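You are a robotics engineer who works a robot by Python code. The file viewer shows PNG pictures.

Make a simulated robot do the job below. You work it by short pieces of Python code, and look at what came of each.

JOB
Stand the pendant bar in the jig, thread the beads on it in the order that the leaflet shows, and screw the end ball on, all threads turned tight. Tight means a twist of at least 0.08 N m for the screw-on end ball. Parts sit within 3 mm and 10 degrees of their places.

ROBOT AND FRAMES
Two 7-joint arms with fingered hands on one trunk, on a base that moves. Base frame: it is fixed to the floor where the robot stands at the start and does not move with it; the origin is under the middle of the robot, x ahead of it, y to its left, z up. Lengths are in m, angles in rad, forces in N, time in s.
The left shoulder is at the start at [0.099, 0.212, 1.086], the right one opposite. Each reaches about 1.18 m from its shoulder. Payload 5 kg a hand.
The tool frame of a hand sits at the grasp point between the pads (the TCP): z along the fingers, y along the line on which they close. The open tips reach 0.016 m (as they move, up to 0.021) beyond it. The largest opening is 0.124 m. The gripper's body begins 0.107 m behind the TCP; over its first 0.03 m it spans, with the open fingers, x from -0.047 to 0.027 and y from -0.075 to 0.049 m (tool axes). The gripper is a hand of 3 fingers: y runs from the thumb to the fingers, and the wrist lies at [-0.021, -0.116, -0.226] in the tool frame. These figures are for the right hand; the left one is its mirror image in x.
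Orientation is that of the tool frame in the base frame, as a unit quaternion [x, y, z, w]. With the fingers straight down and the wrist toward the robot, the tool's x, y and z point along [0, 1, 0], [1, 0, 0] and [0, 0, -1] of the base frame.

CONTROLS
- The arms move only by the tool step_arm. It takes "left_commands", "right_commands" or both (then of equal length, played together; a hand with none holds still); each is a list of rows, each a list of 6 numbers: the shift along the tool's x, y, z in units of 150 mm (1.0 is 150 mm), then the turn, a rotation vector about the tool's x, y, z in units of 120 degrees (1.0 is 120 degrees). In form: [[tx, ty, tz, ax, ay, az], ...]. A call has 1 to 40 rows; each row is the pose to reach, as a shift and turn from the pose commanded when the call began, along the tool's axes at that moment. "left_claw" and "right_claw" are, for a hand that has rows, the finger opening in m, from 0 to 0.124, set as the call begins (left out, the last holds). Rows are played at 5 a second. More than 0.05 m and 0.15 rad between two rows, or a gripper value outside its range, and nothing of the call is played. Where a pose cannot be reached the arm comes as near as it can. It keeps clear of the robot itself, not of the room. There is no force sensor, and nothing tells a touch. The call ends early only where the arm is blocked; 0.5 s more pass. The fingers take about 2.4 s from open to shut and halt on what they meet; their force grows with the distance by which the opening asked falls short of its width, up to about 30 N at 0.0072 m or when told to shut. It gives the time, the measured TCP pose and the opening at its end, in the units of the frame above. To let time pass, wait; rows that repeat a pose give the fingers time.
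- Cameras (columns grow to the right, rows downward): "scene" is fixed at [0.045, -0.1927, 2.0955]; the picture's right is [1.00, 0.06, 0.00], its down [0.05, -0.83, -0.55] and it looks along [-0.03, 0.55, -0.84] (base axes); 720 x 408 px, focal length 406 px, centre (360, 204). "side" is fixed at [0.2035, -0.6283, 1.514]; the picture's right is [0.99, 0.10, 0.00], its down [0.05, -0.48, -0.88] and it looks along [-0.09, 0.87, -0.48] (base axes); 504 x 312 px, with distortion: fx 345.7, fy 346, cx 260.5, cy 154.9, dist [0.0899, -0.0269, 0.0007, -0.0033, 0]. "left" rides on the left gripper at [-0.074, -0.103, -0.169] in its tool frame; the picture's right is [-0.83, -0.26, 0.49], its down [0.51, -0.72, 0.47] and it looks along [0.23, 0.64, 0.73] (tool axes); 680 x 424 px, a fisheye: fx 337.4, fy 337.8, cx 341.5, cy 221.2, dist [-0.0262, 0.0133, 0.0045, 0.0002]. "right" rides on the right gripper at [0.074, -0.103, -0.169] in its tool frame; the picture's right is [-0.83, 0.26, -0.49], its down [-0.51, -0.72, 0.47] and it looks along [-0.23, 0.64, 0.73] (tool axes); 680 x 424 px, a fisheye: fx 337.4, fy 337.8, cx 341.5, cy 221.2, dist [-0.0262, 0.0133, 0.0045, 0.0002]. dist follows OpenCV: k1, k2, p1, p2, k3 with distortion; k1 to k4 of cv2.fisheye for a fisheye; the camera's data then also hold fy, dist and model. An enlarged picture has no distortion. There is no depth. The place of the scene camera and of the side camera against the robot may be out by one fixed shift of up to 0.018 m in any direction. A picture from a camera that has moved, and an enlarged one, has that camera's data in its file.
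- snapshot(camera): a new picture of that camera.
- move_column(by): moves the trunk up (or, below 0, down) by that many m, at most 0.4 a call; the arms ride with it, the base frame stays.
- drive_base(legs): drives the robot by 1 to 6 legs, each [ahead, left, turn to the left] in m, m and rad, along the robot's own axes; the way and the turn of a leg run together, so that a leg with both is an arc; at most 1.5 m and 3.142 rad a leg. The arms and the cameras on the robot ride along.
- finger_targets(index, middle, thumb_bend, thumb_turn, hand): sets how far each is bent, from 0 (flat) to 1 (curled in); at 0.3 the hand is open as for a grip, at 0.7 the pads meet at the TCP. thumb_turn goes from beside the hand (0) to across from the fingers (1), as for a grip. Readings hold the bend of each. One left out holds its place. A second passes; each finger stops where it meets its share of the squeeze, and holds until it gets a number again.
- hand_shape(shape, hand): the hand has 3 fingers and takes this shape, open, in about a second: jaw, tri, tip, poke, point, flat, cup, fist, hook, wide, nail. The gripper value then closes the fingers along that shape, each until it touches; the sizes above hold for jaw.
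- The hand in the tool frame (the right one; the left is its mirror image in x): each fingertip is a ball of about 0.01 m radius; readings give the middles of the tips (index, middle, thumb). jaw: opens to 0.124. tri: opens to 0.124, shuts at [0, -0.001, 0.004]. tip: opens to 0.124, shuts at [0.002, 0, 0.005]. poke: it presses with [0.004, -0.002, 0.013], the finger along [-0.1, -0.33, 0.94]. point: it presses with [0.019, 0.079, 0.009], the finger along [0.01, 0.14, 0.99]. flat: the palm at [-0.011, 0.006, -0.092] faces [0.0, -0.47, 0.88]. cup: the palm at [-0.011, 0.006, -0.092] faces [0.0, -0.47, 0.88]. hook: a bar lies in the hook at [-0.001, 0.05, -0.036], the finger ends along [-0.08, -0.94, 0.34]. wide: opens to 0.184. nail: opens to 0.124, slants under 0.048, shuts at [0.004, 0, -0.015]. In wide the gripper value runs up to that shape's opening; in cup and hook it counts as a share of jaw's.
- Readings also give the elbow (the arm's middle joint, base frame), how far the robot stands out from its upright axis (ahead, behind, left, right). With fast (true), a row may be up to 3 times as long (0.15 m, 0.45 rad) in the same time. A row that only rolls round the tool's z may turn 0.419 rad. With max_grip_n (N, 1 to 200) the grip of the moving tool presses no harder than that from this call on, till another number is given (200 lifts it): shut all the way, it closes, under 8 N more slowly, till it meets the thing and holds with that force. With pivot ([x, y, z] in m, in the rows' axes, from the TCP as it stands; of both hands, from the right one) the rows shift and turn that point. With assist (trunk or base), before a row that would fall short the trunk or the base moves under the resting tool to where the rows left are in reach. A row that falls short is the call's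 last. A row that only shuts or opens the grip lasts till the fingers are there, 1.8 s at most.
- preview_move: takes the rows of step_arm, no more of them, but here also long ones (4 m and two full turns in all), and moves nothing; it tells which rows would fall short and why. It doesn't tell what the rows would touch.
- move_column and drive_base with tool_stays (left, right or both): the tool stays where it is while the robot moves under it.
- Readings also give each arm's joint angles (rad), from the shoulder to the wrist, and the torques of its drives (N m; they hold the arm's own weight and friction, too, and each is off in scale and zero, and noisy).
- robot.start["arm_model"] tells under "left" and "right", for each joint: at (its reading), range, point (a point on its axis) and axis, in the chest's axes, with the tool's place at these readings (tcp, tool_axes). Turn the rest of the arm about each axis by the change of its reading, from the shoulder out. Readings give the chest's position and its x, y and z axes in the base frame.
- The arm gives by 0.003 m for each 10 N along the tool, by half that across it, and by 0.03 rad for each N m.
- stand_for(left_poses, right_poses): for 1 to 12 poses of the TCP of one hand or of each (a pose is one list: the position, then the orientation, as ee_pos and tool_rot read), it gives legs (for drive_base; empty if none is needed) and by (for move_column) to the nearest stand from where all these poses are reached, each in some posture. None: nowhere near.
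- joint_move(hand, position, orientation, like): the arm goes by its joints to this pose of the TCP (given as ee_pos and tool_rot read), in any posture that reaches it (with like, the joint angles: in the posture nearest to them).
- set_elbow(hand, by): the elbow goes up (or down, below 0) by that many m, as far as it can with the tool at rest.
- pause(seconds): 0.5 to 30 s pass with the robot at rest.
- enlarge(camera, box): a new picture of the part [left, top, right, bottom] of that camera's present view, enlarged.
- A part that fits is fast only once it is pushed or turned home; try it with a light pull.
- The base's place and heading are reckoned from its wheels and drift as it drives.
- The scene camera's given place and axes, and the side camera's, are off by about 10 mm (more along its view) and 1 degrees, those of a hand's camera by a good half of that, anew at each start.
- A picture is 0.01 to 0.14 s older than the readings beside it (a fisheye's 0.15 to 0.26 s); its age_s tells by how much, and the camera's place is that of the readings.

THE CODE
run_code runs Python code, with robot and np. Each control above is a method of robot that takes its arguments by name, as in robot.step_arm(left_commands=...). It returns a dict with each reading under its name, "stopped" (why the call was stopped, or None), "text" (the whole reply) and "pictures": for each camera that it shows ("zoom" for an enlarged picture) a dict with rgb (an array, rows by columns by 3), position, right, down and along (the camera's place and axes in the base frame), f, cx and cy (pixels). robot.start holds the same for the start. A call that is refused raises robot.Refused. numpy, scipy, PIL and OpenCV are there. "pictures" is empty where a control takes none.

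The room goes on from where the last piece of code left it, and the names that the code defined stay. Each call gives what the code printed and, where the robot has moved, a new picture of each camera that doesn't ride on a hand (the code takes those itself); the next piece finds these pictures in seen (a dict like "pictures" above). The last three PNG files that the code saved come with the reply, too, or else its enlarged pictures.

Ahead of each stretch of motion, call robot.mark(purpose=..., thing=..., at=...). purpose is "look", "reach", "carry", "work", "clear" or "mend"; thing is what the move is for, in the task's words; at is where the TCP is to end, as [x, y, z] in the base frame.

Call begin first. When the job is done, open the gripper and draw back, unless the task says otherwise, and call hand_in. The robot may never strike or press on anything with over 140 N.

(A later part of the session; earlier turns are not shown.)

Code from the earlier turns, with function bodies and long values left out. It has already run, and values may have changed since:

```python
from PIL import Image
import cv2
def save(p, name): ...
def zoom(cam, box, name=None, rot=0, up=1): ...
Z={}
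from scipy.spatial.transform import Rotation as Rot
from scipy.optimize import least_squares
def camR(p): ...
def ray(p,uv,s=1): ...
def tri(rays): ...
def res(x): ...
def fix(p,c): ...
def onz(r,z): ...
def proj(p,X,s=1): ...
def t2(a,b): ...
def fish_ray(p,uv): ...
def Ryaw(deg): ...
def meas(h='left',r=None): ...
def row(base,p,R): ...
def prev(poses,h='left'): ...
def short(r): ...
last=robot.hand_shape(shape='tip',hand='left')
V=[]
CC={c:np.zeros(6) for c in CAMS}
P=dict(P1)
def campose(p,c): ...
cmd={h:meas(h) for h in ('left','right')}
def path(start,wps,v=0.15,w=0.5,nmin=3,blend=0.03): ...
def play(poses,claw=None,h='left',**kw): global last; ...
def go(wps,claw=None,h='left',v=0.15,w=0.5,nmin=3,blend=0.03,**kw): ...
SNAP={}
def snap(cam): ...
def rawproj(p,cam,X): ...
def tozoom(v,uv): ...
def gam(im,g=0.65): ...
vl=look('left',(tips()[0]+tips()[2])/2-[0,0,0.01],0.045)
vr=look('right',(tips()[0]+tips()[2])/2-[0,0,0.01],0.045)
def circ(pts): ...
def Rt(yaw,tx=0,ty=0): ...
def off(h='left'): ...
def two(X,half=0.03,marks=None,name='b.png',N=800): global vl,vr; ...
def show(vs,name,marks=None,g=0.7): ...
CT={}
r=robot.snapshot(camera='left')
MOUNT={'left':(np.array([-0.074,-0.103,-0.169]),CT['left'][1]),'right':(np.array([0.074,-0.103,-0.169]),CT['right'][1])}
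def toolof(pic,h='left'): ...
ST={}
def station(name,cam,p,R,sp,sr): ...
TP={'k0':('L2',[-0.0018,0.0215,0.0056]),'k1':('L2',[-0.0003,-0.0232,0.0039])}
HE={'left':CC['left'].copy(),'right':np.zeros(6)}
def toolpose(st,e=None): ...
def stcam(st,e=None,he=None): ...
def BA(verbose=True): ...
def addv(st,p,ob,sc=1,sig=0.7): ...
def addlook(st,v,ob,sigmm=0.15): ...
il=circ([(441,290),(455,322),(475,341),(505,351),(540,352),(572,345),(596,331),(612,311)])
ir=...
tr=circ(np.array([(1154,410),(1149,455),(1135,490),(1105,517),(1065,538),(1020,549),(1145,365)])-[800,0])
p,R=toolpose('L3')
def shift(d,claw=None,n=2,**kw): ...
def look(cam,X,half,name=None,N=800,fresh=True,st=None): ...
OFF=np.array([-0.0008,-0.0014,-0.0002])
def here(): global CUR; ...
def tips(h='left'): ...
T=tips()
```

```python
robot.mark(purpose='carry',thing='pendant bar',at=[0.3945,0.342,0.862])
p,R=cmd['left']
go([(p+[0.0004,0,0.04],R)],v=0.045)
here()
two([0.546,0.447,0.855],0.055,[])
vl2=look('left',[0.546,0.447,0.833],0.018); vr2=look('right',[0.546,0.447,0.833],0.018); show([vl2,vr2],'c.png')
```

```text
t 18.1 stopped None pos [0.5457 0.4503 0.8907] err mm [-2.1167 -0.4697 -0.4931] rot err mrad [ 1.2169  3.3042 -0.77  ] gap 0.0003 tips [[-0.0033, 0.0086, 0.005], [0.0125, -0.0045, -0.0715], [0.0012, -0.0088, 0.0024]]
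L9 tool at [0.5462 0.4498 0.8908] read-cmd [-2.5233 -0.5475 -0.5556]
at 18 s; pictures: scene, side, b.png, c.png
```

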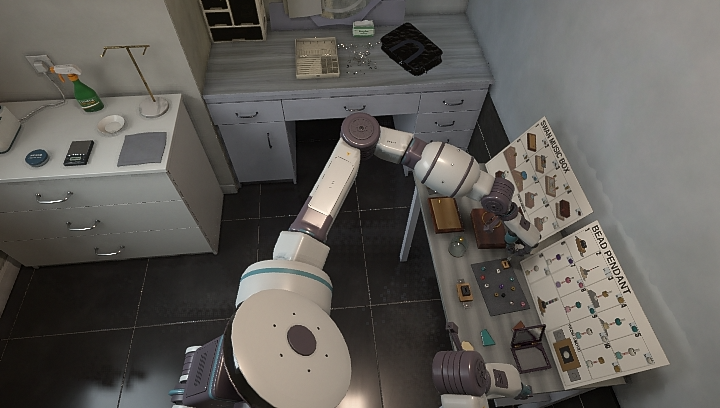

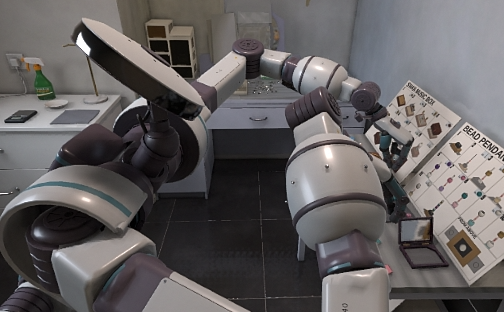

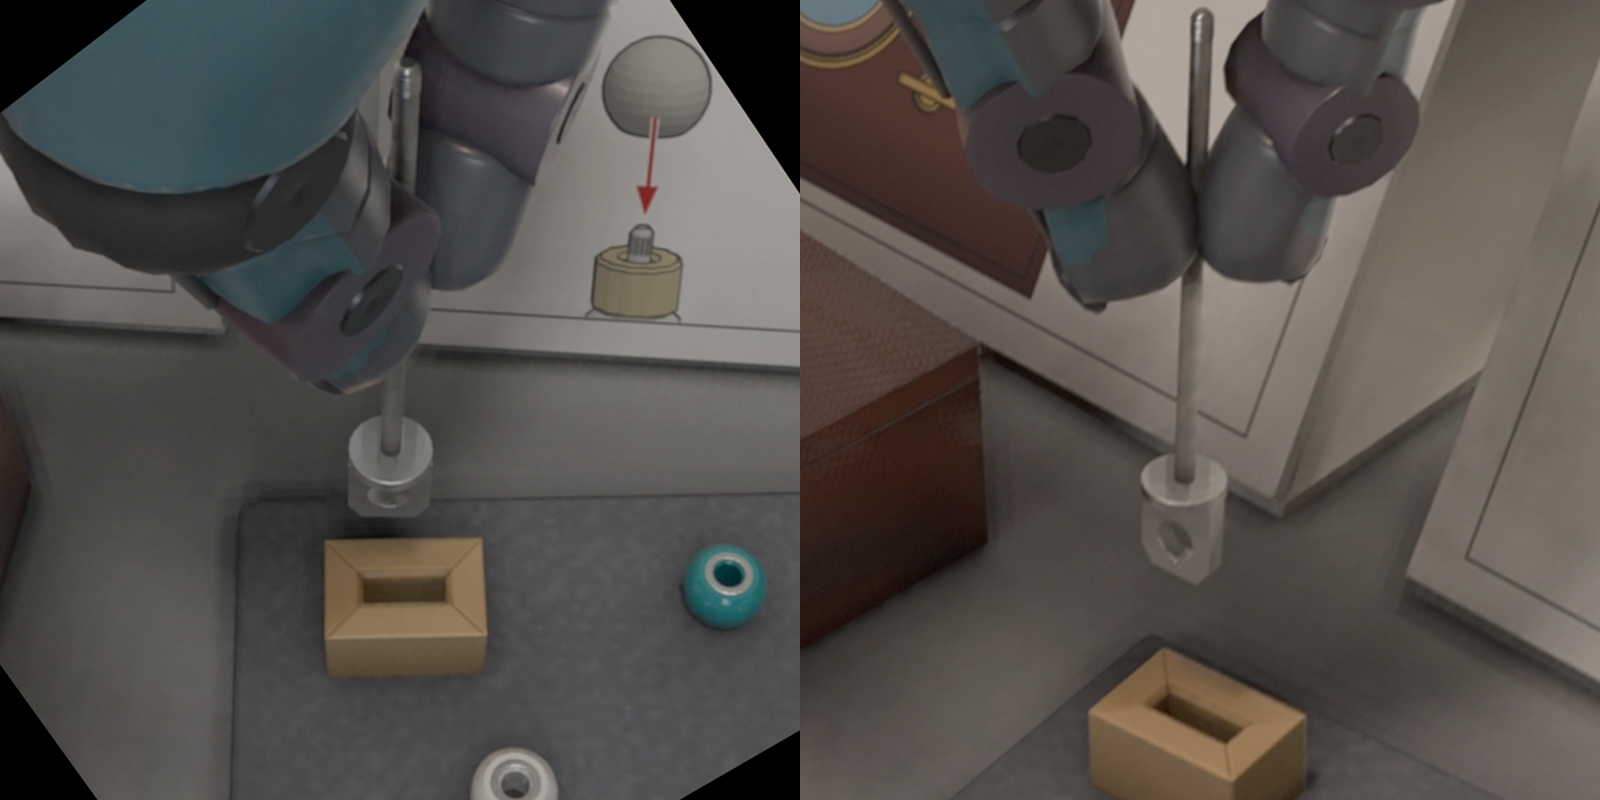

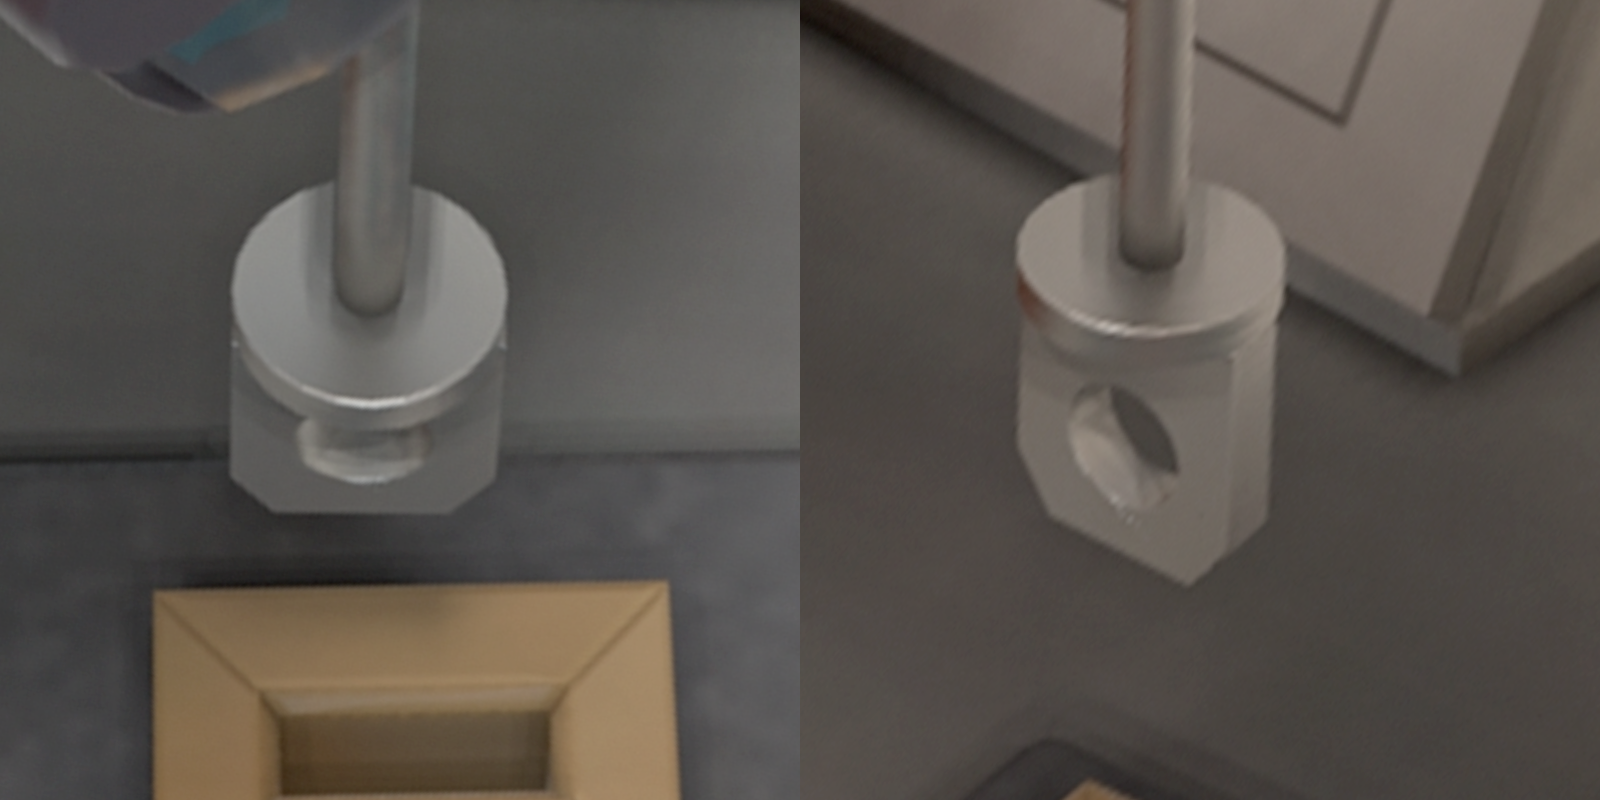

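```python
addlook(CUR,vl,dict(b_top=(409,65),h1=(325,541),h2=(483,539),h3=(487,635),h4=(325,640),tealB=(729,572),whiteB=(515,783)),0.2)
addlook('R',vr,dict(b_top=(403,11),h1=(365,649),h2=(506,714),h3=(430,777),h4=(290,711)),0.2)
addlook(CUR,vl2,dict(b_col=(370,290),b_1=(277,513),b_2=(451,513),b_3=(230,478),b_4=(496,480)),0.1)
addlook('R',vr2,dict(b_col=(351,252),b_1=(251,517),b_2=(389,586),b_3=(217,440),b_4=(427,553)),0.1)
BA()
for n in ['b_top','b_col','b_1','b_2','b_3','b_4','h1','h2','h3','h4','slot','j1','j2','j3','j4']: print(n,P[n])
ax=P['b_top']-P['b_col']; print(np.linalg.norm(ax)); ax/=np.linalg.norm(ax); print('axis',ax)
w_=P['b_4']-P['b_3']+P['b_2']-P['b_1']; print('tab dir',np.degrees(np.arctan2(w_[1],w_[0])), np.linalg.norm(P['b_4']-P['b_3']),np.linalg.norm(P['b_2']-P['b_1']))
print('tab len',(P['b_col']-(P['b_1']+P['b_2'])/2)@ax)
for a,b in (('j1','j4'),('j2','j3'),('j1','j2'),('j4','j3'),('sc1','sc2'),('h1','h2'),('h4','h3')):
    d=P[b]-P[a]; print(a,b,np.degrees(np.arctan2(d[1],d[0])),np.linalg.norm(d))
print(toolpose(CUR)[0]-cmd['left'][0])
```

```text
cost 104.94865491282152 HE {'left': array([-0.0011, -0.0016, -0.0067, -0.0052,  0.0022,  0.0051]), 'right': array([-0.0039, -0.0023, -0.002 ,  0.0056, -0.0021, -0.0079])}
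L0 [ 2.4 -1.3  1.1  1.2  1.1 -1.1]
L1 [-0.2 -0.4  0.5 -0.6  0.1  1.1]
L2 [ 0.8 -0.3  0.8  1.3  2.1 -2.1]
L3 [-0.1 -0.2 -0.  -0.4 -0.6  0. ]
L9 [-0.4  0.6 -0.9 -0.2 -1.   0.5]
R [-0.2  0.2  0.  -0.3 -0.8  1.7]
R0 [ 1.   0.6  0.2 -0.1  2.4 -4.3]
scene [ -4.    3.  -16.1  10.  -18.7 -18.1]
side [  4.8  12.5   1.2 -18.9  -3.7   9.3]
scene rms 0.46 worst j2 1.3
side rms 0.62 worst j2 2.3
L0 rms 0.53 worst j2 1.9
R0 rms 0.64 worst purple 1.7
L1 rms 0.43 worst j2 1.3
R rms 0.62 worst m4 1.6
L2 rms 0.66 worst slot 2.1
L2 rms 1.04 worst k1 2.0
R rms 1.61 worst k1 2.5
L3 rms 0.4 worst tealB 1.1
L3 rms 1.35 worst k2 2.3
R rms 1.55 worst k2 2.7
L9 rms 0.55 worst tealB 0.8
R rms 0.61 worst h2 0.9
L9 rms 0.37 worst b_col 0.6
R rms 0.49 worst b_col 0.7
k0 [-0.2639 -0.4333 -0.4359]
k1 [0.053  0.523  0.2886]
k2 [-0.3873  0.4815  0.6704]
k3 [ 0.5527 -0.591  -0.4878]
b_top [0.5472 0.447  0.9174]
b_col [0.5453 0.4489 0.8413]
b_1 [0.5424 0.4527 0.8253]
b_2 [0.5442 0.4449 0.8252]
b_3 [0.542  0.4546 0.8286]
b_4 [0.5448 0.4429 0.828 ]
h1 [0.5515 0.4615 0.7987]
h2 [0.5569 0.4359 0.7999]
h3 [0.5394 0.4319 0.8005]
h4 [0.5338 0.4572 0.799 ]
slot [0.3943 0.3399 0.8107]
j1 [0.3807 0.3536 0.8109]
j2 [0.4037 0.3571 0.8101]
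j3 [0.4084 0.326  0.8108]
j4 [0.3851 0.3226 0.8105]
0.0761839115821629
axis [ 0.0252 -0.0244  0.9994]
tab dir -76.86950363933653 0.012065938680764101 0.0079719688926817
tab len 0.01612862839631951
j1 j4 -81.93483706031563 0.03127108420674691
j2 j3 -81.36091971607736 0.03146940989040964
j1 j2 8.726052743483457 0.023272673470494287
j4 j3 8.25386447664733 0.023574115404450785
sc1 sc2 -81.63602881957057 0.08400740377807876
h1 h2 -78.0355583201969 0.026225242759786577
h4 h3 -77.39006703493577 0.02589267531577108
[-0.0021 -0.0004 -0.0013]
at 18 s; pictures: none, as the robot has not moved
```

```python
def rot_to_z(a):
    c=np.cross(a,[0,0,1]); return Rot.from_rotvec(c/np.linalg.norm(c)*np.arcsin(np.linalg.norm(c))).as_matrix()
pt,Rtl=toolpose(CUR)
tabb=P['b_col']-0.0161*ax
dR=Rot.from_euler('z',-4.7,degrees=True).as_matrix()@rot_to_z(ax)
SL=np.mean([P['j%d'%i] for i in (1,2,3,4)],0); print(SL)
tgt=SL+[0,0,0.005]-dR@(tabb-pt)
OFF=np.array([-0.0014,-0.001,-0.0006])
Rc=dR@cmd['left'][1]
go([(tgt-OFF+[0,0,0.016],Rc),(tgt-OFF,Rc)],v=0.1,blend=0.012)
here()
two(SL+[0,0,0.04],0.055,[])
vl2=look('left',SL+[0,0,0.006],0.025); vr2=look('right',SL+[0,0,0.006],0.025); show([vl2,vr2],'c.png',[P['j%d'%i] for i in (1,2,3,4)])
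```

```text
[0.3945 0.3398 0.8105]
t 21.2 stopped None pos [0.394  0.3441 0.8796] err mm [-1.2891  0.5235 -1.1409] rot err mrad [ 2.5654  1.0291 -0.1001] gap 0.0003 tips [[-0.0033, 0.0086, 0.005], [0.0121, -0.0025, -0.0713], [0.0, -0.0076, 0.0031]]
L10 tool at [0.3938 0.3433 0.88  ] read-cmd [-1.5464  0.3946 -0.9277]
at 21 s; pictures: scene, side, b.png, c.png
```

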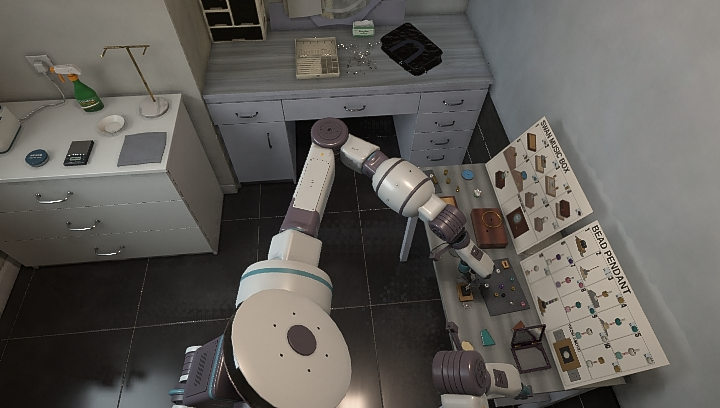

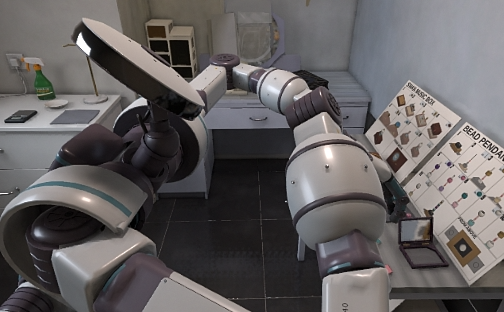

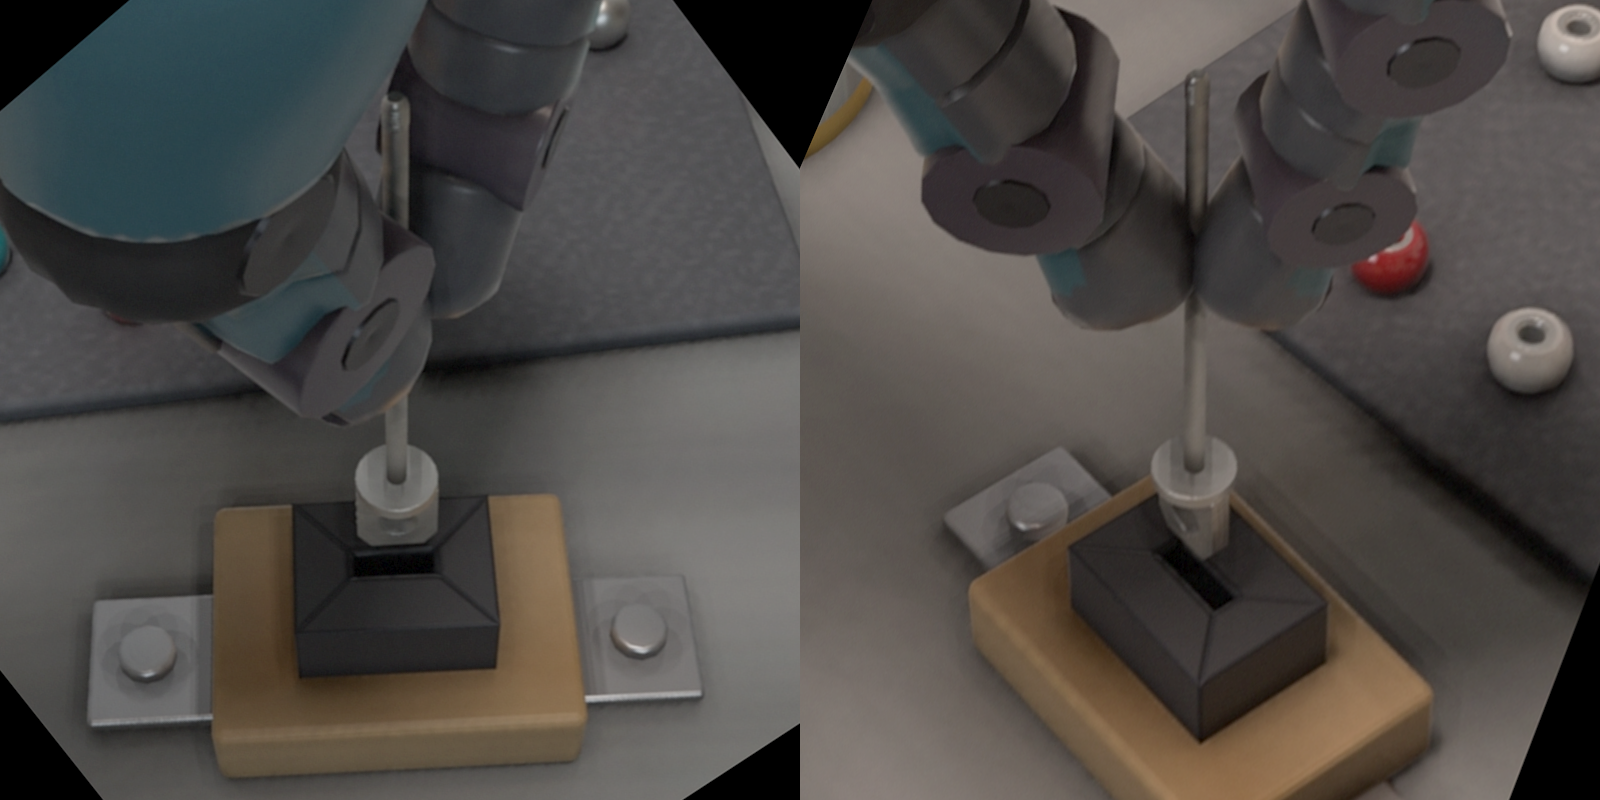

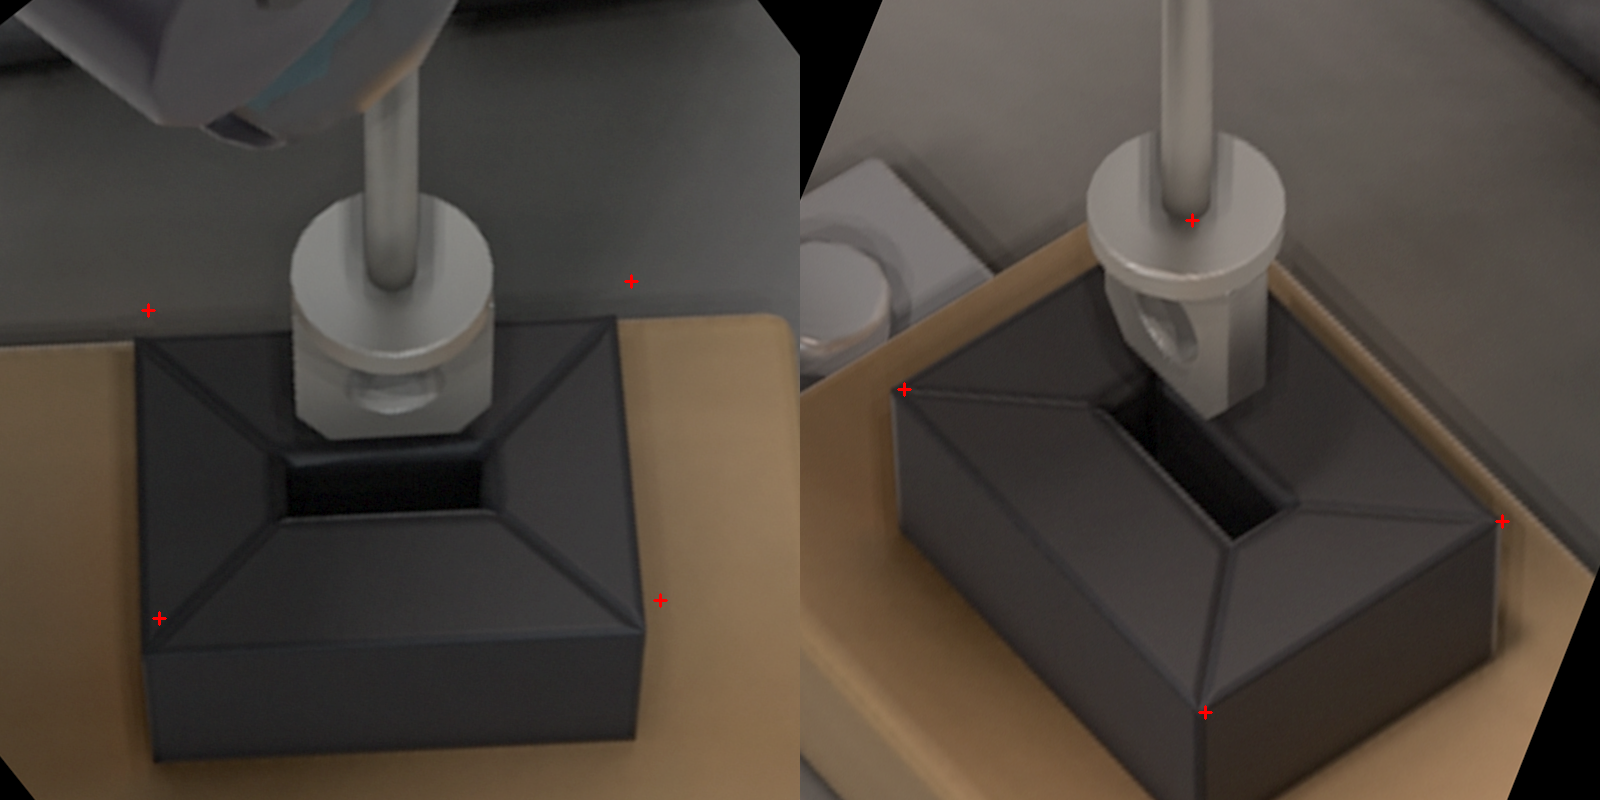

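```python
addlook(CUR,vl,dict(c_top=(395,97),sc1=(147,651),sc2=(639,628)),0.25)
addlook('R',vr,dict(c_top=(397,73),sc1=(237,507),whiteA=(732,330),whiteB=(777,19)),0.25)
addlook(CUR,vl2,dict(j2=(136,340),j3=(616,317),j4=(645,630),j1=(143,653),s3=(490,441),s4=(497,513),s1=(277,521),c_col=(392,271),c_1=(328,438),c_2=(461,433),c_4=(493,405)),0.12)
addlook('R',vr2,dict(j1=(92,391),j3=(699,522),j4=(399,708),s1=(294,406),s3=(500,501),s4=(430,545),c_col=(386,203),c_1=(346,367),c_2=(408,419),c_4=(427,402)),0.12)
BA()
for n in ['c_top','c_col','c_1','c_2','c_4','s1','s3','s4','slot','j1','j2','j3','j4']: print(n,P[n])
ax=P['c_top']-P['c_col']; print(np.linalg.norm(ax)); ax/=np.linalg.norm(ax); print('axis',ax)
tabb=P['c_col']-0.0161*ax
SL=np.mean([P['j%d'%i] for i in (1,2,3,4)],0); print(SL,(P['s1']+P['s3'])/2,tabb,(tabb-SL)*1000)
for a,b in (('j1','j4'),('j2','j3'),('c_1','c_2'),('s1','s4')):
    d=P[b]-P[a]; print(a,b,np.degrees(np.arctan2(d[1],d[0])),np.linalg.norm(d))
print(toolpose(CUR)[0]-cmd['left'][0])
```

```text
cost 143.91164639186016 HE {'left': array([-0.0008, -0.0011, -0.0072, -0.0025,  0.0014,  0.0082]), 'right': array([-0.0047,  0.0022, -0.0002,  0.01  , -0.0039, -0.0011])}
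L0 [ 1.8 -1.2  0.8  1.7  0.6 -1.3]
L1 [-0.6 -0.3  0.3 -0.3  0.3  0.8]
L10 [ 0.4 -0.3  1.2 -0.8  0.4  0.5]
L2 [ 0.8 -0.3  0.3  1.7  2.2 -2.3]
L3 [-0.1 -0.  -0.4 -0.  -1.1 -0.4]
L9 [-0.5  0.7 -1.2 -0.2 -1.2  0.4]
R [-0.3  0.2 -0.4  0.2 -1.4  1.8]
R0 [ 0.7 -0.1  1.5  0.1  2.7 -4.8]
scene [ -9.3  -1.7 -18.3  14.  -21.2 -20.4]
side [ -0.6   9.1  -4.6 -14.2  -7.7   7.2]
scene rms 0.5 worst collar 1.2
side rms 0.63 worst j2 2.1
L0 rms 0.59 worst j2 2.1
R0 rms 0.65 worst purple 1.7
L1 rms 0.49 worst j2 1.4
R rms 0.77 worst j1 1.7
L2 rms 0.67 worst slot 1.8
L2 rms 1.06 worst k1 2.2
R rms 1.62 worst k1 2.7
L3 rms 0.42 worst tealB 1.1
L3 rms 1.35 worst k2 2.2
R rms 1.56 worst k2 2.7
L9 rms 0.56 worst h4 0.8
R rms 0.69 worst h2 0.9
L9 rms 0.37 worst b_col 0.6
R rms 0.48 worst b_col 0.7
L10 rms 0.86 worst sc2 1.4
R rms 0.85 worst whiteB 1.5
L10 rms 0.68 worst c_1 2.0
R rms 1.08 worst c_1 2.7
k0 [-0.2878 -0.3645 -0.4426]
k1 [0.157  0.5477 0.3955]
k2 [-0.4085  0.4832  0.5927]
k3 [ 0.5926 -0.6098 -0.5385]
c_top [0.3935 0.34   0.911 ]
c_col [0.393  0.3398 0.8355]
c_1 [0.3927 0.3438 0.816 ]
c_2 [0.392  0.3355 0.8195]
c_4 [0.3922 0.3336 0.823 ]
s1 [0.3904 0.347  0.8093]
s3 [0.3978 0.334  0.8091]
s4 [0.3923 0.3331 0.8094]
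slot [0.3939 0.3403 0.8093]
j1 [0.3801 0.3543 0.8094]
j2 [0.4034 0.3576 0.809 ]
j3 [0.408  0.3264 0.8093]
j4 [0.3846 0.3232 0.8093]
0.07549165783135739
axis [0.006  0.0021 1.    ]
[0.394  0.3404 0.8092] [0.3941 0.3405 0.8092] [0.3929 0.3398 0.8194] [-1.085  -0.5915 10.1428]
j1 j4 -81.8572904721794 0.03146657077010669
j2 j3 -81.67622842105422 0.03155209364362931
c_1 c_2 -94.22567202490701 0.009022533744129868
s1 s4 -82.20210851950374 0.014036362622751535
[-0.001  -0.0006  0.0005]
at 21 s; pictures: none, as the robot has not moved
```

```python
for v in V[-2:]: v['obs'].pop('c_1')
p,R=cmd['left']
go([(p+[0.0011,0.0006,-0.004],R),(p+[0.0011,0.0006,-0.0125],R)],v=0.02,blend=0.003)
here()
vl2=look('left',SL+[0,0,0.006],0.025); vr2=look('right',SL+[0,0,0.006],0.025); show([vl2,vr2],'c.png',[P['j%d'%i] for i in (1,2,3,4)])
```

```text
t 22.5 stopped None pos [0.3957 0.3454 0.8686] err mm [-0.6891  1.2235  0.3591] rot err mrad [-0.1169  1.6652 -1.2899] gap 0.001 tips [[-0.0035, 0.0056, 0.0039], [0.0121, -0.0025, -0.0713], [-0.0002, -0.0054, 0.0018]]
L11 tool at [0.3951 0.3439 0.8682] read-cmd [-1.203   0.3824  0.4637]
at 23 s; pictures: scene, side, c.png
```

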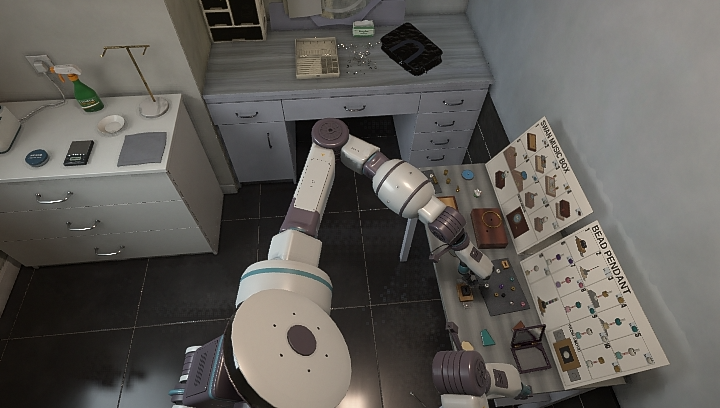

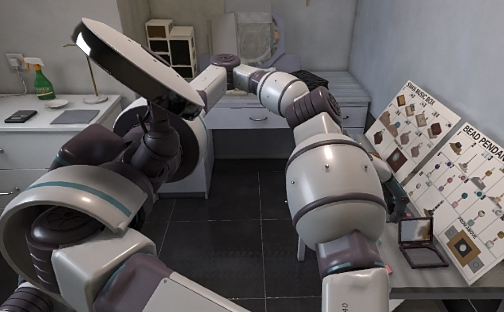

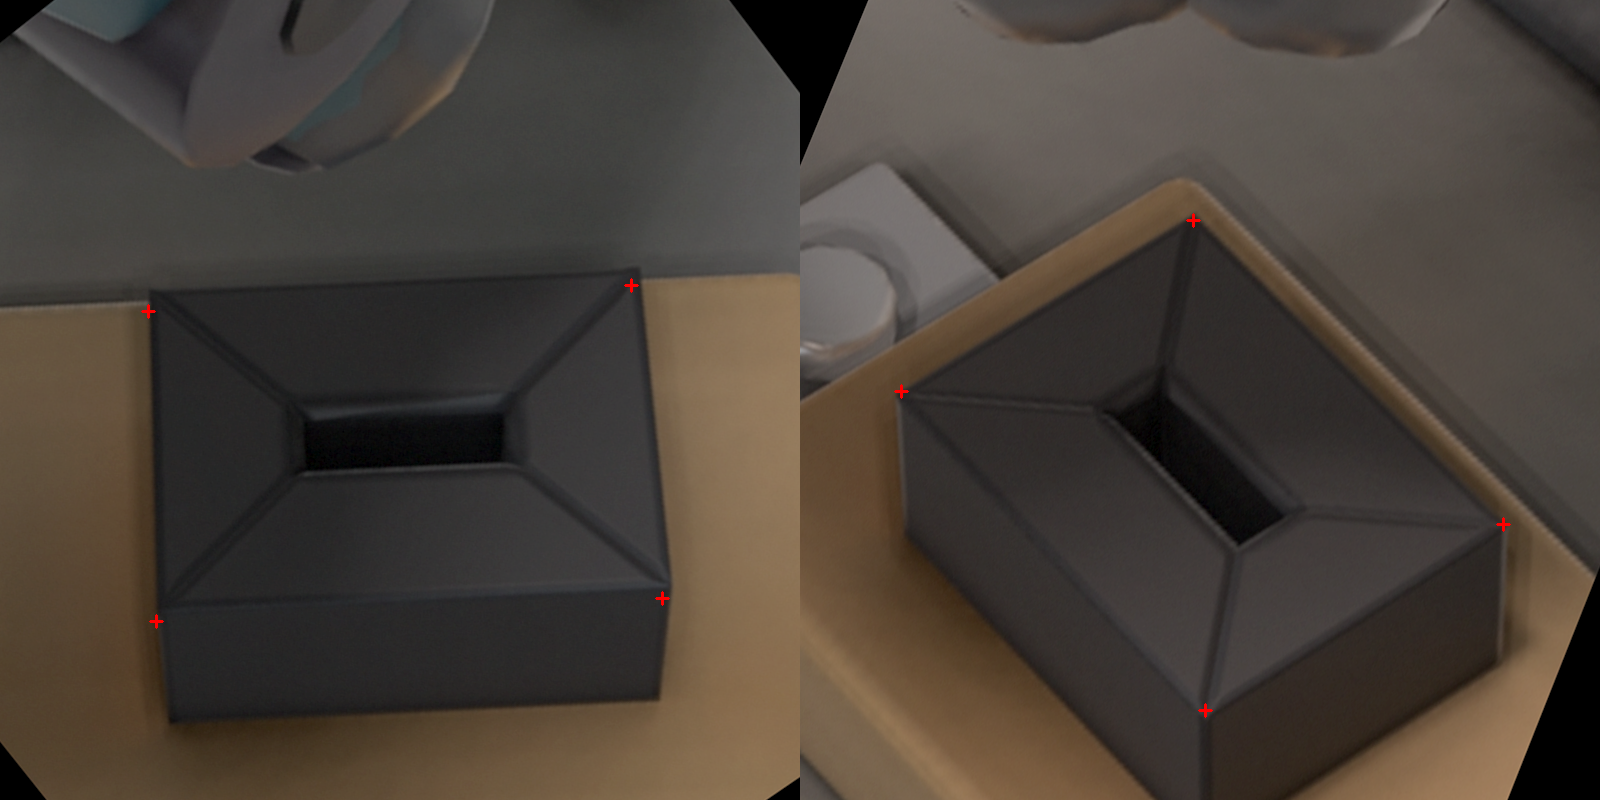

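```python
zoom('scene',[385,372,449,408],'a.png',up=1.5)
r=robot.snapshot(camera='right'); Image.fromarray(gam(r['pictures']['right']['rgb'])).resize((1360,848),Image.BICUBIC).save('b.png')
r=robot.snapshot(camera='left'); Image.fromarray(gam(r['pictures']['left']['rgb'])).resize((1360,848),Image.BICUBIC).save('c.png')
print(last['text'])
```

```text
clock: 22.5
left_ee_pos: [0.3957, 0.3454, 0.8686]
left_tool_rot: [0.842, 0.539, 0.016, 0.039]
left_finger_gap: 0.001
left_shape: tip
left_bend: [0.71, 1.0, 0.72, 1.0]
left_fingertips: [[-0.0035, 0.0056, 0.0039], [0.0121, -0.0025, -0.0713], [-0.0002, -0.0054, 0.0018]]
left_joint angles: [-0.061, 1.696, 0.642, 2.206, 1.363, -0.775, 0.407]
left_joint torques: [13.13, 19.95, 14.81, -1.37, -0.15, 1.58, 0.62]
left_elbow: [-0.0702, 0.6853, 1.1262]
right_ee_pos: [0.353, 0.0042, 1.0316]
right_tool_rot: [0.709, 0.706, 0.0, 0.001]
right_finger_gap: 0.1235
right_shape: jaw
right_bend: [0.3, 0.3, 0.3, 0.97]
right_fingertips: [[0.0095, 0.0709, 0.0033], [-0.0162, 0.0725, 0.0052], [0.0003, -0.0718, 0.0026]]
right_joint angles: [2.143, 0.504, -1.061, 2.241, 1.129, -2.014, 1.475]
right_joint torques: [28.81, -3.43, 10.39, -3.93, -0.83, 0.6, -0.03]
right_elbow: [0.2849, -0.419, 1.0727]
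left joints allow a turn about the tool's z of: [3.491, -2.443]
trunk travel left (down, up): [-0.275, 0.288]
robot x, y, heading: [-0.2494, 0.0041, -0.009]
stands out: [0.697, 0.298, 0.77, 0.504]
chest position: [-0.165, 0.0015, 1.0948]
chest axes: [[0.8056, -0.0037, -0.5925], [0.0045, 1.0, 0.0], [0.5925, -0.0027, 0.8056]]
at 23 s; pictures: a.png, b.png, c.png
```

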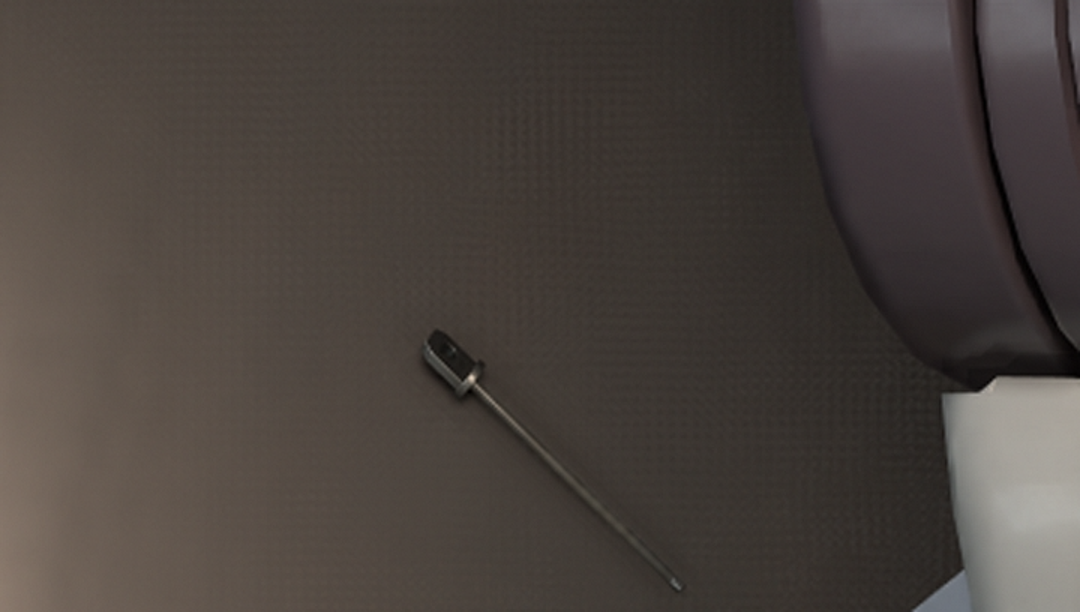

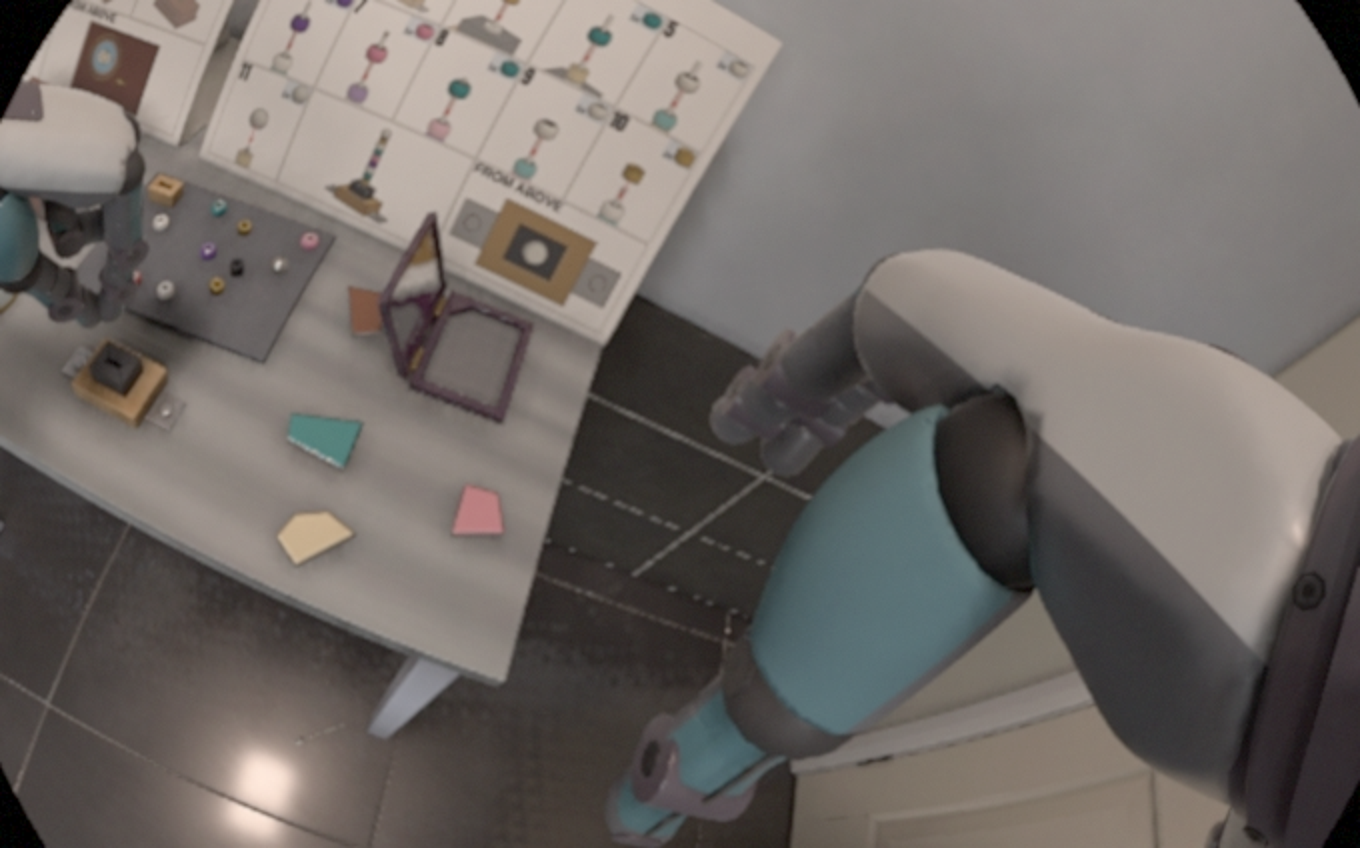

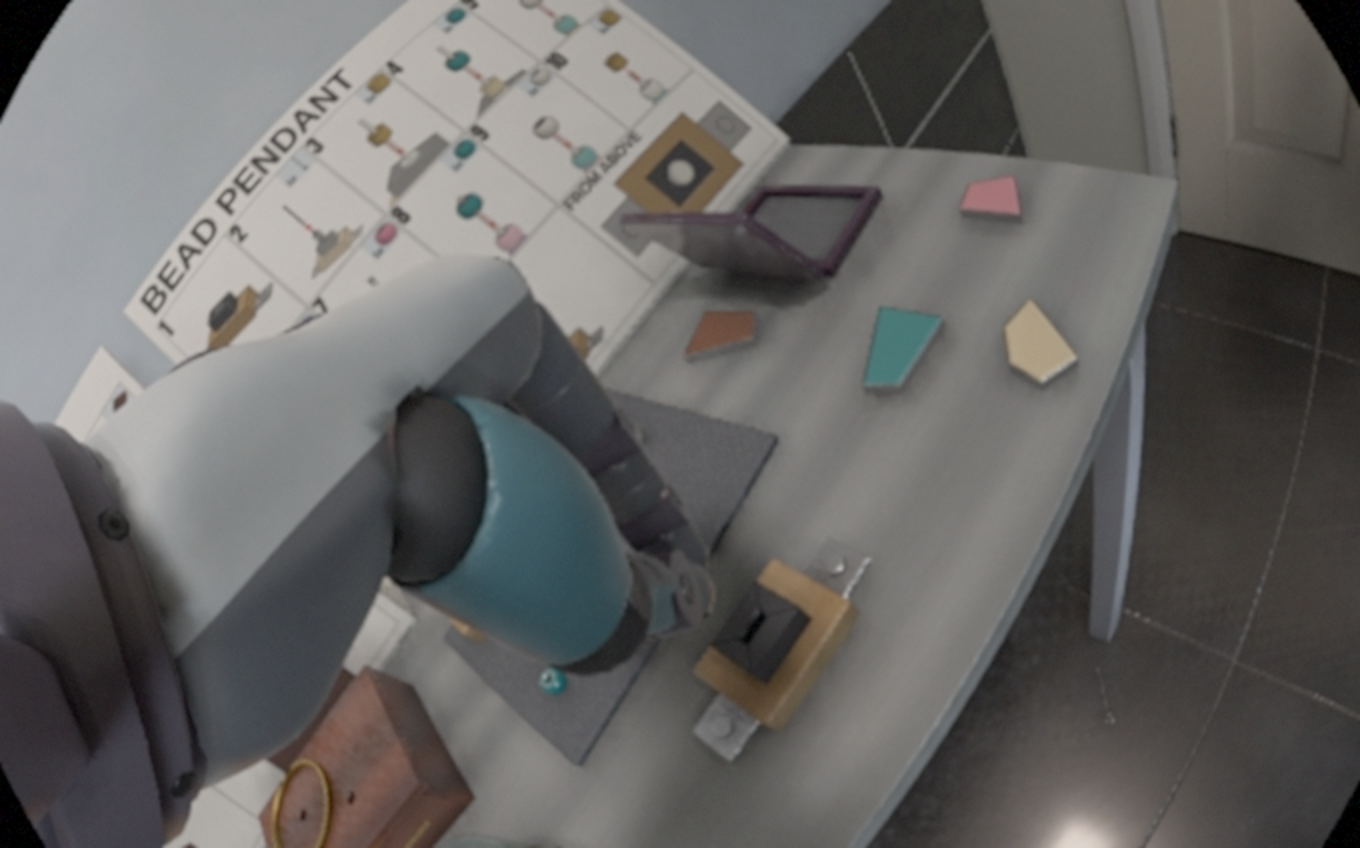

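```python
o,R=stcam('scene'); d=R@np.array([(415-360)/405.8,(397-204)/405.8,1]); X=o+d*(0.003-o[2])/d[2]; print(X)
fs=look('scene',X+[0,0,0],0.08,N=600); fl=look('left',X,0.08,N=600); fr=look('right',X,0.08,N=600)
show([fs,fl,fr],'a.png',g=0.55)
vm=look('right',[0.52,0.37,0.79],0.11,N=900); show([vm],'b.png',[P[n] for n in ['tealA','tealB','red','whiteA','whiteB','purple','goldA','goldB','black','pink','ball']])
```

```text
[0.3254 0.1351 0.003 ]
at 23 s; pictures: a.png, b.png
```

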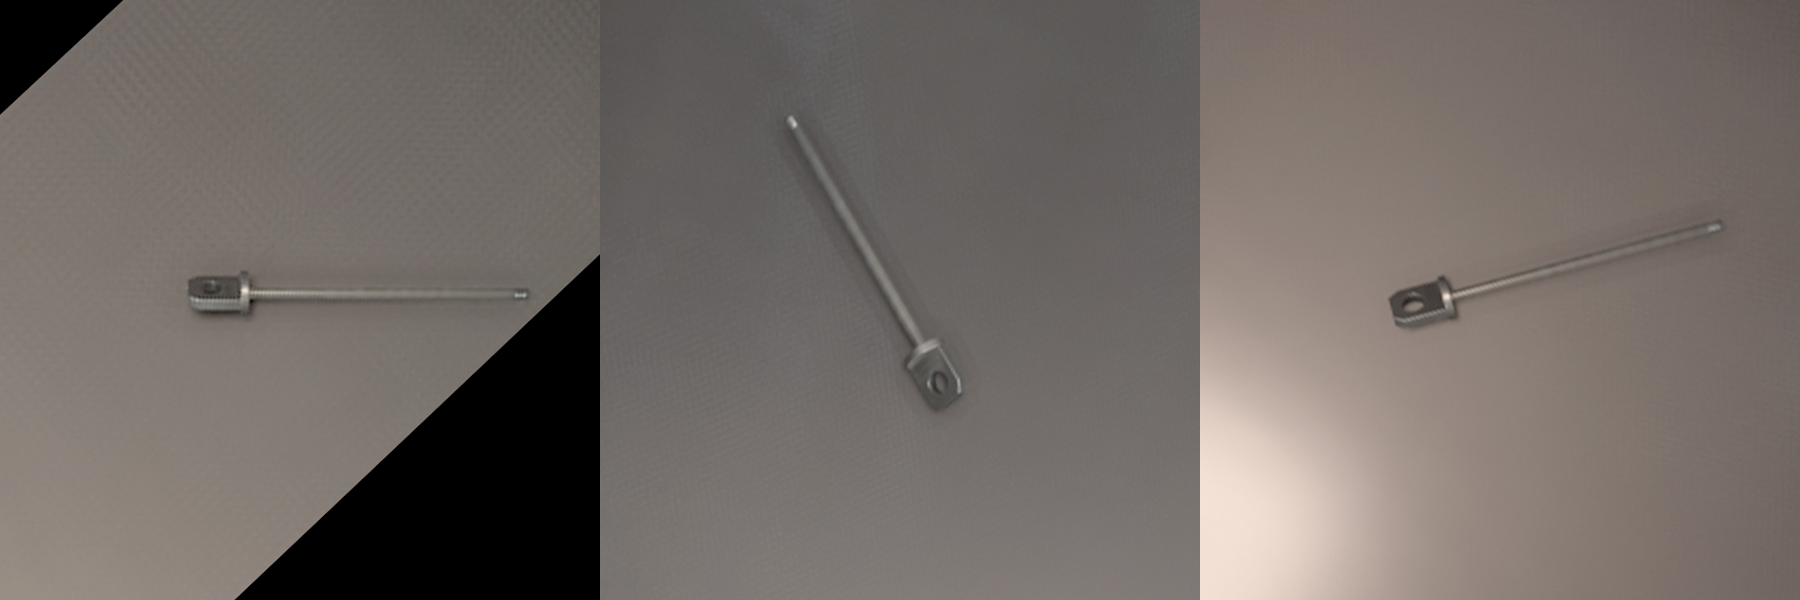

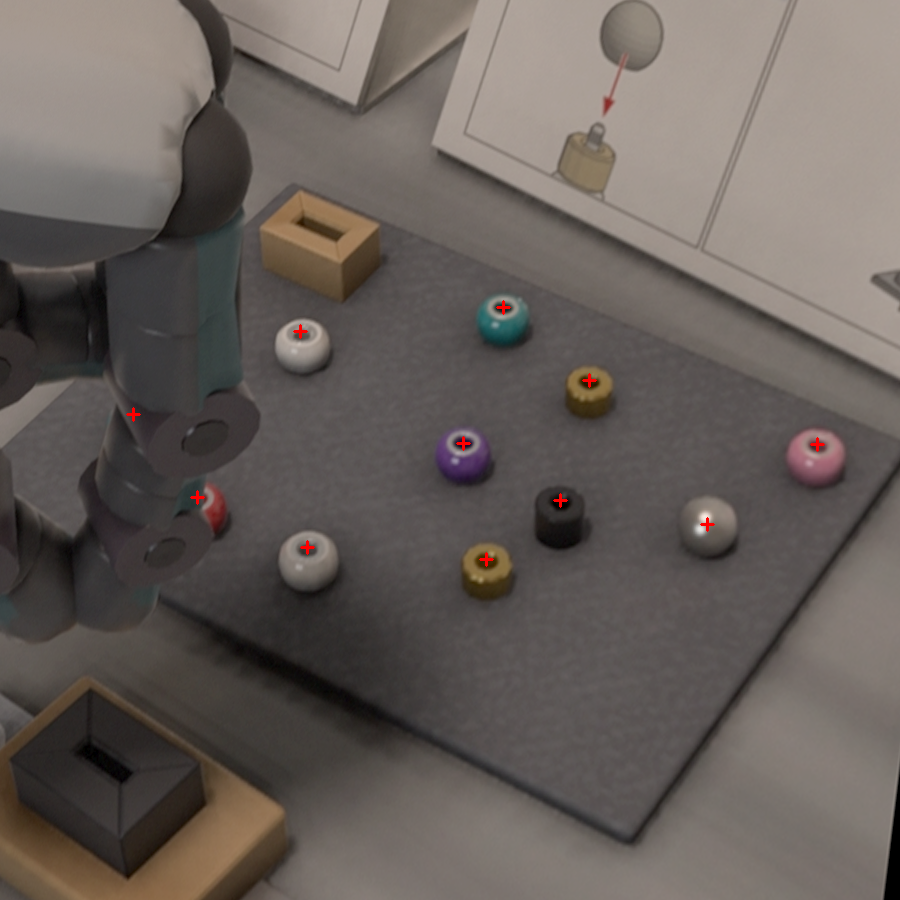

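```python
ftip=[ray(fs,(529,294)),ray(fl,(190,117)),ray(fr,(523,226))]; fcol=[ray(fs,(245,293)),ray(fl,(323,350)),ray(fr,(248,297))]
print(tri(ftip),tri(fcol)); print([onz(r,0.0015) for r in ftip],[onz(r,0.006) for r in fcol])
print('leg foot',onz(fish_ray(dict(SNAP['right'],position=stcam('R')[0],right=stcam('R')[1][:,0],down=stcam('R')[1][:,1],along=stcam('R')[1][:,2]),(190,368)),0))
pr=dict(SNAP['right'],position=stcam('R')[0],right=stcam('R')[1][:,0],down=stcam('R')[1][:,1],along=stcam('R')[1][:,2])
print('table corner',onz(fish_ray(pr,(252,341)),0.78),onz(fish_ray(pr,(5,222)),0.78),onz(fish_ray(pr,(300,173)),0.78))
def Rh(alpha,hand_up=+1,pitch=0):
    z=np.array([np.cos(np.radians(alpha)),np.sin(np.radians(alpha)),0]); x=np.array([0,0,1.])*hand_up; return np.array([x,np.cross(z,x),z]).T
def pq(p,R): return [float(a) for a in list(p)+list(Rot.from_matrix(R).as_quat())]
for yaw in (-130,50):
    for h in ('right','left'):
        r=robot.stand_for(**{h+'_poses':[pq([0.345,0.12,0.0],Ryaw(yaw)),pq([0.345,0.12,0.1],Ryaw(yaw))]}); print(h,yaw,r['text'])
for a in (0,25,53,80):
    r=robot.stand_for(right_poses=[pq([0.394,0.34,0.85],Rh(a)),pq([0.394,0.34,0.89],Rh(a))]); print(a,r['text'])
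print(robot.start['arm_model']['right'])
```

```text
[ 0.3734  0.0968 -0.0027] [0.3162 0.1463 0.0043]
[array([0.3726, 0.0962, 0.0015]), array([0.3706, 0.0977, 0.0015]), array([0.3754, 0.097 , 0.0015])] [array([0.3153, 0.1457, 0.006 ]), array([0.3149, 0.1463, 0.006 ]), array([0.3181, 0.1469, 0.006 ])]
leg foot [0.3898 0.0346 0.    ]
table corner [0.3653 0.0092 0.78  ] [0.3114 0.3817 0.78  ] [0.6623 0.053  0.78  ]
right -130 legs: [[0.225, 0.225, 0.0]]
by: -0.2
left -130 legs: [[0.15, 0.0, 0.0]]
by: -0.2
right 50 legs: [[0.075, 0.075, 0.0]]
by: -0.2
left 50 legs: []
by: -0.2
0 legs: [[0.0, 0.075, 0.0]]
by: 0.0
25 legs: []
by: 0.0
53 legs: []
by: 0.0
80 legs: []
by: 0.0
{'at': [2.13541, 0.50754, -1.06552, 2.24257, 1.12347, -2.00992, 1.47428], 'range': [[-1.15192, 2.96706], [-0.40143, 2.56563], [-2.56563, 2.56563], [0.03491, 2.51327], [-2.86234, 2.86234], [-2.00713, 2.00713], [-3.00197, 3.00197]], 'point': [[0.02, -0.128, 0.0], [0.02, -0.2117, 0.0], [0.126, -0.2815, 0.0671], [0.3768, -0.4168, 0.2466], [0.346, -0.286, 0.3032], [0.2315, -0.0154, 0.3654], [0.2842, -0.0155, 0.3495]], 'axis': [[0.0, -1.0, 0.0], [0.5351, 0.0, -0.8448], [0.7383, -0.486, 0.4676], [-0.667, -0.4231, 0.6133], [-0.381, 0.901, 0.2072], [0.2889, -0.0969, 0.9525], [0.9569, -0.0005, -0.2903]], 'slides': [False, False, False, False, False, False, False], 'tcp': [0.458, 0.0058, 0.2516], 'tool_axes': [[0.0006, 1.0, 0.0003], [0.8077, -0.0007, 0.5896], [0.5896, -0.0001, -0.8077]]}
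at 23 s; pictures: scene, side
```

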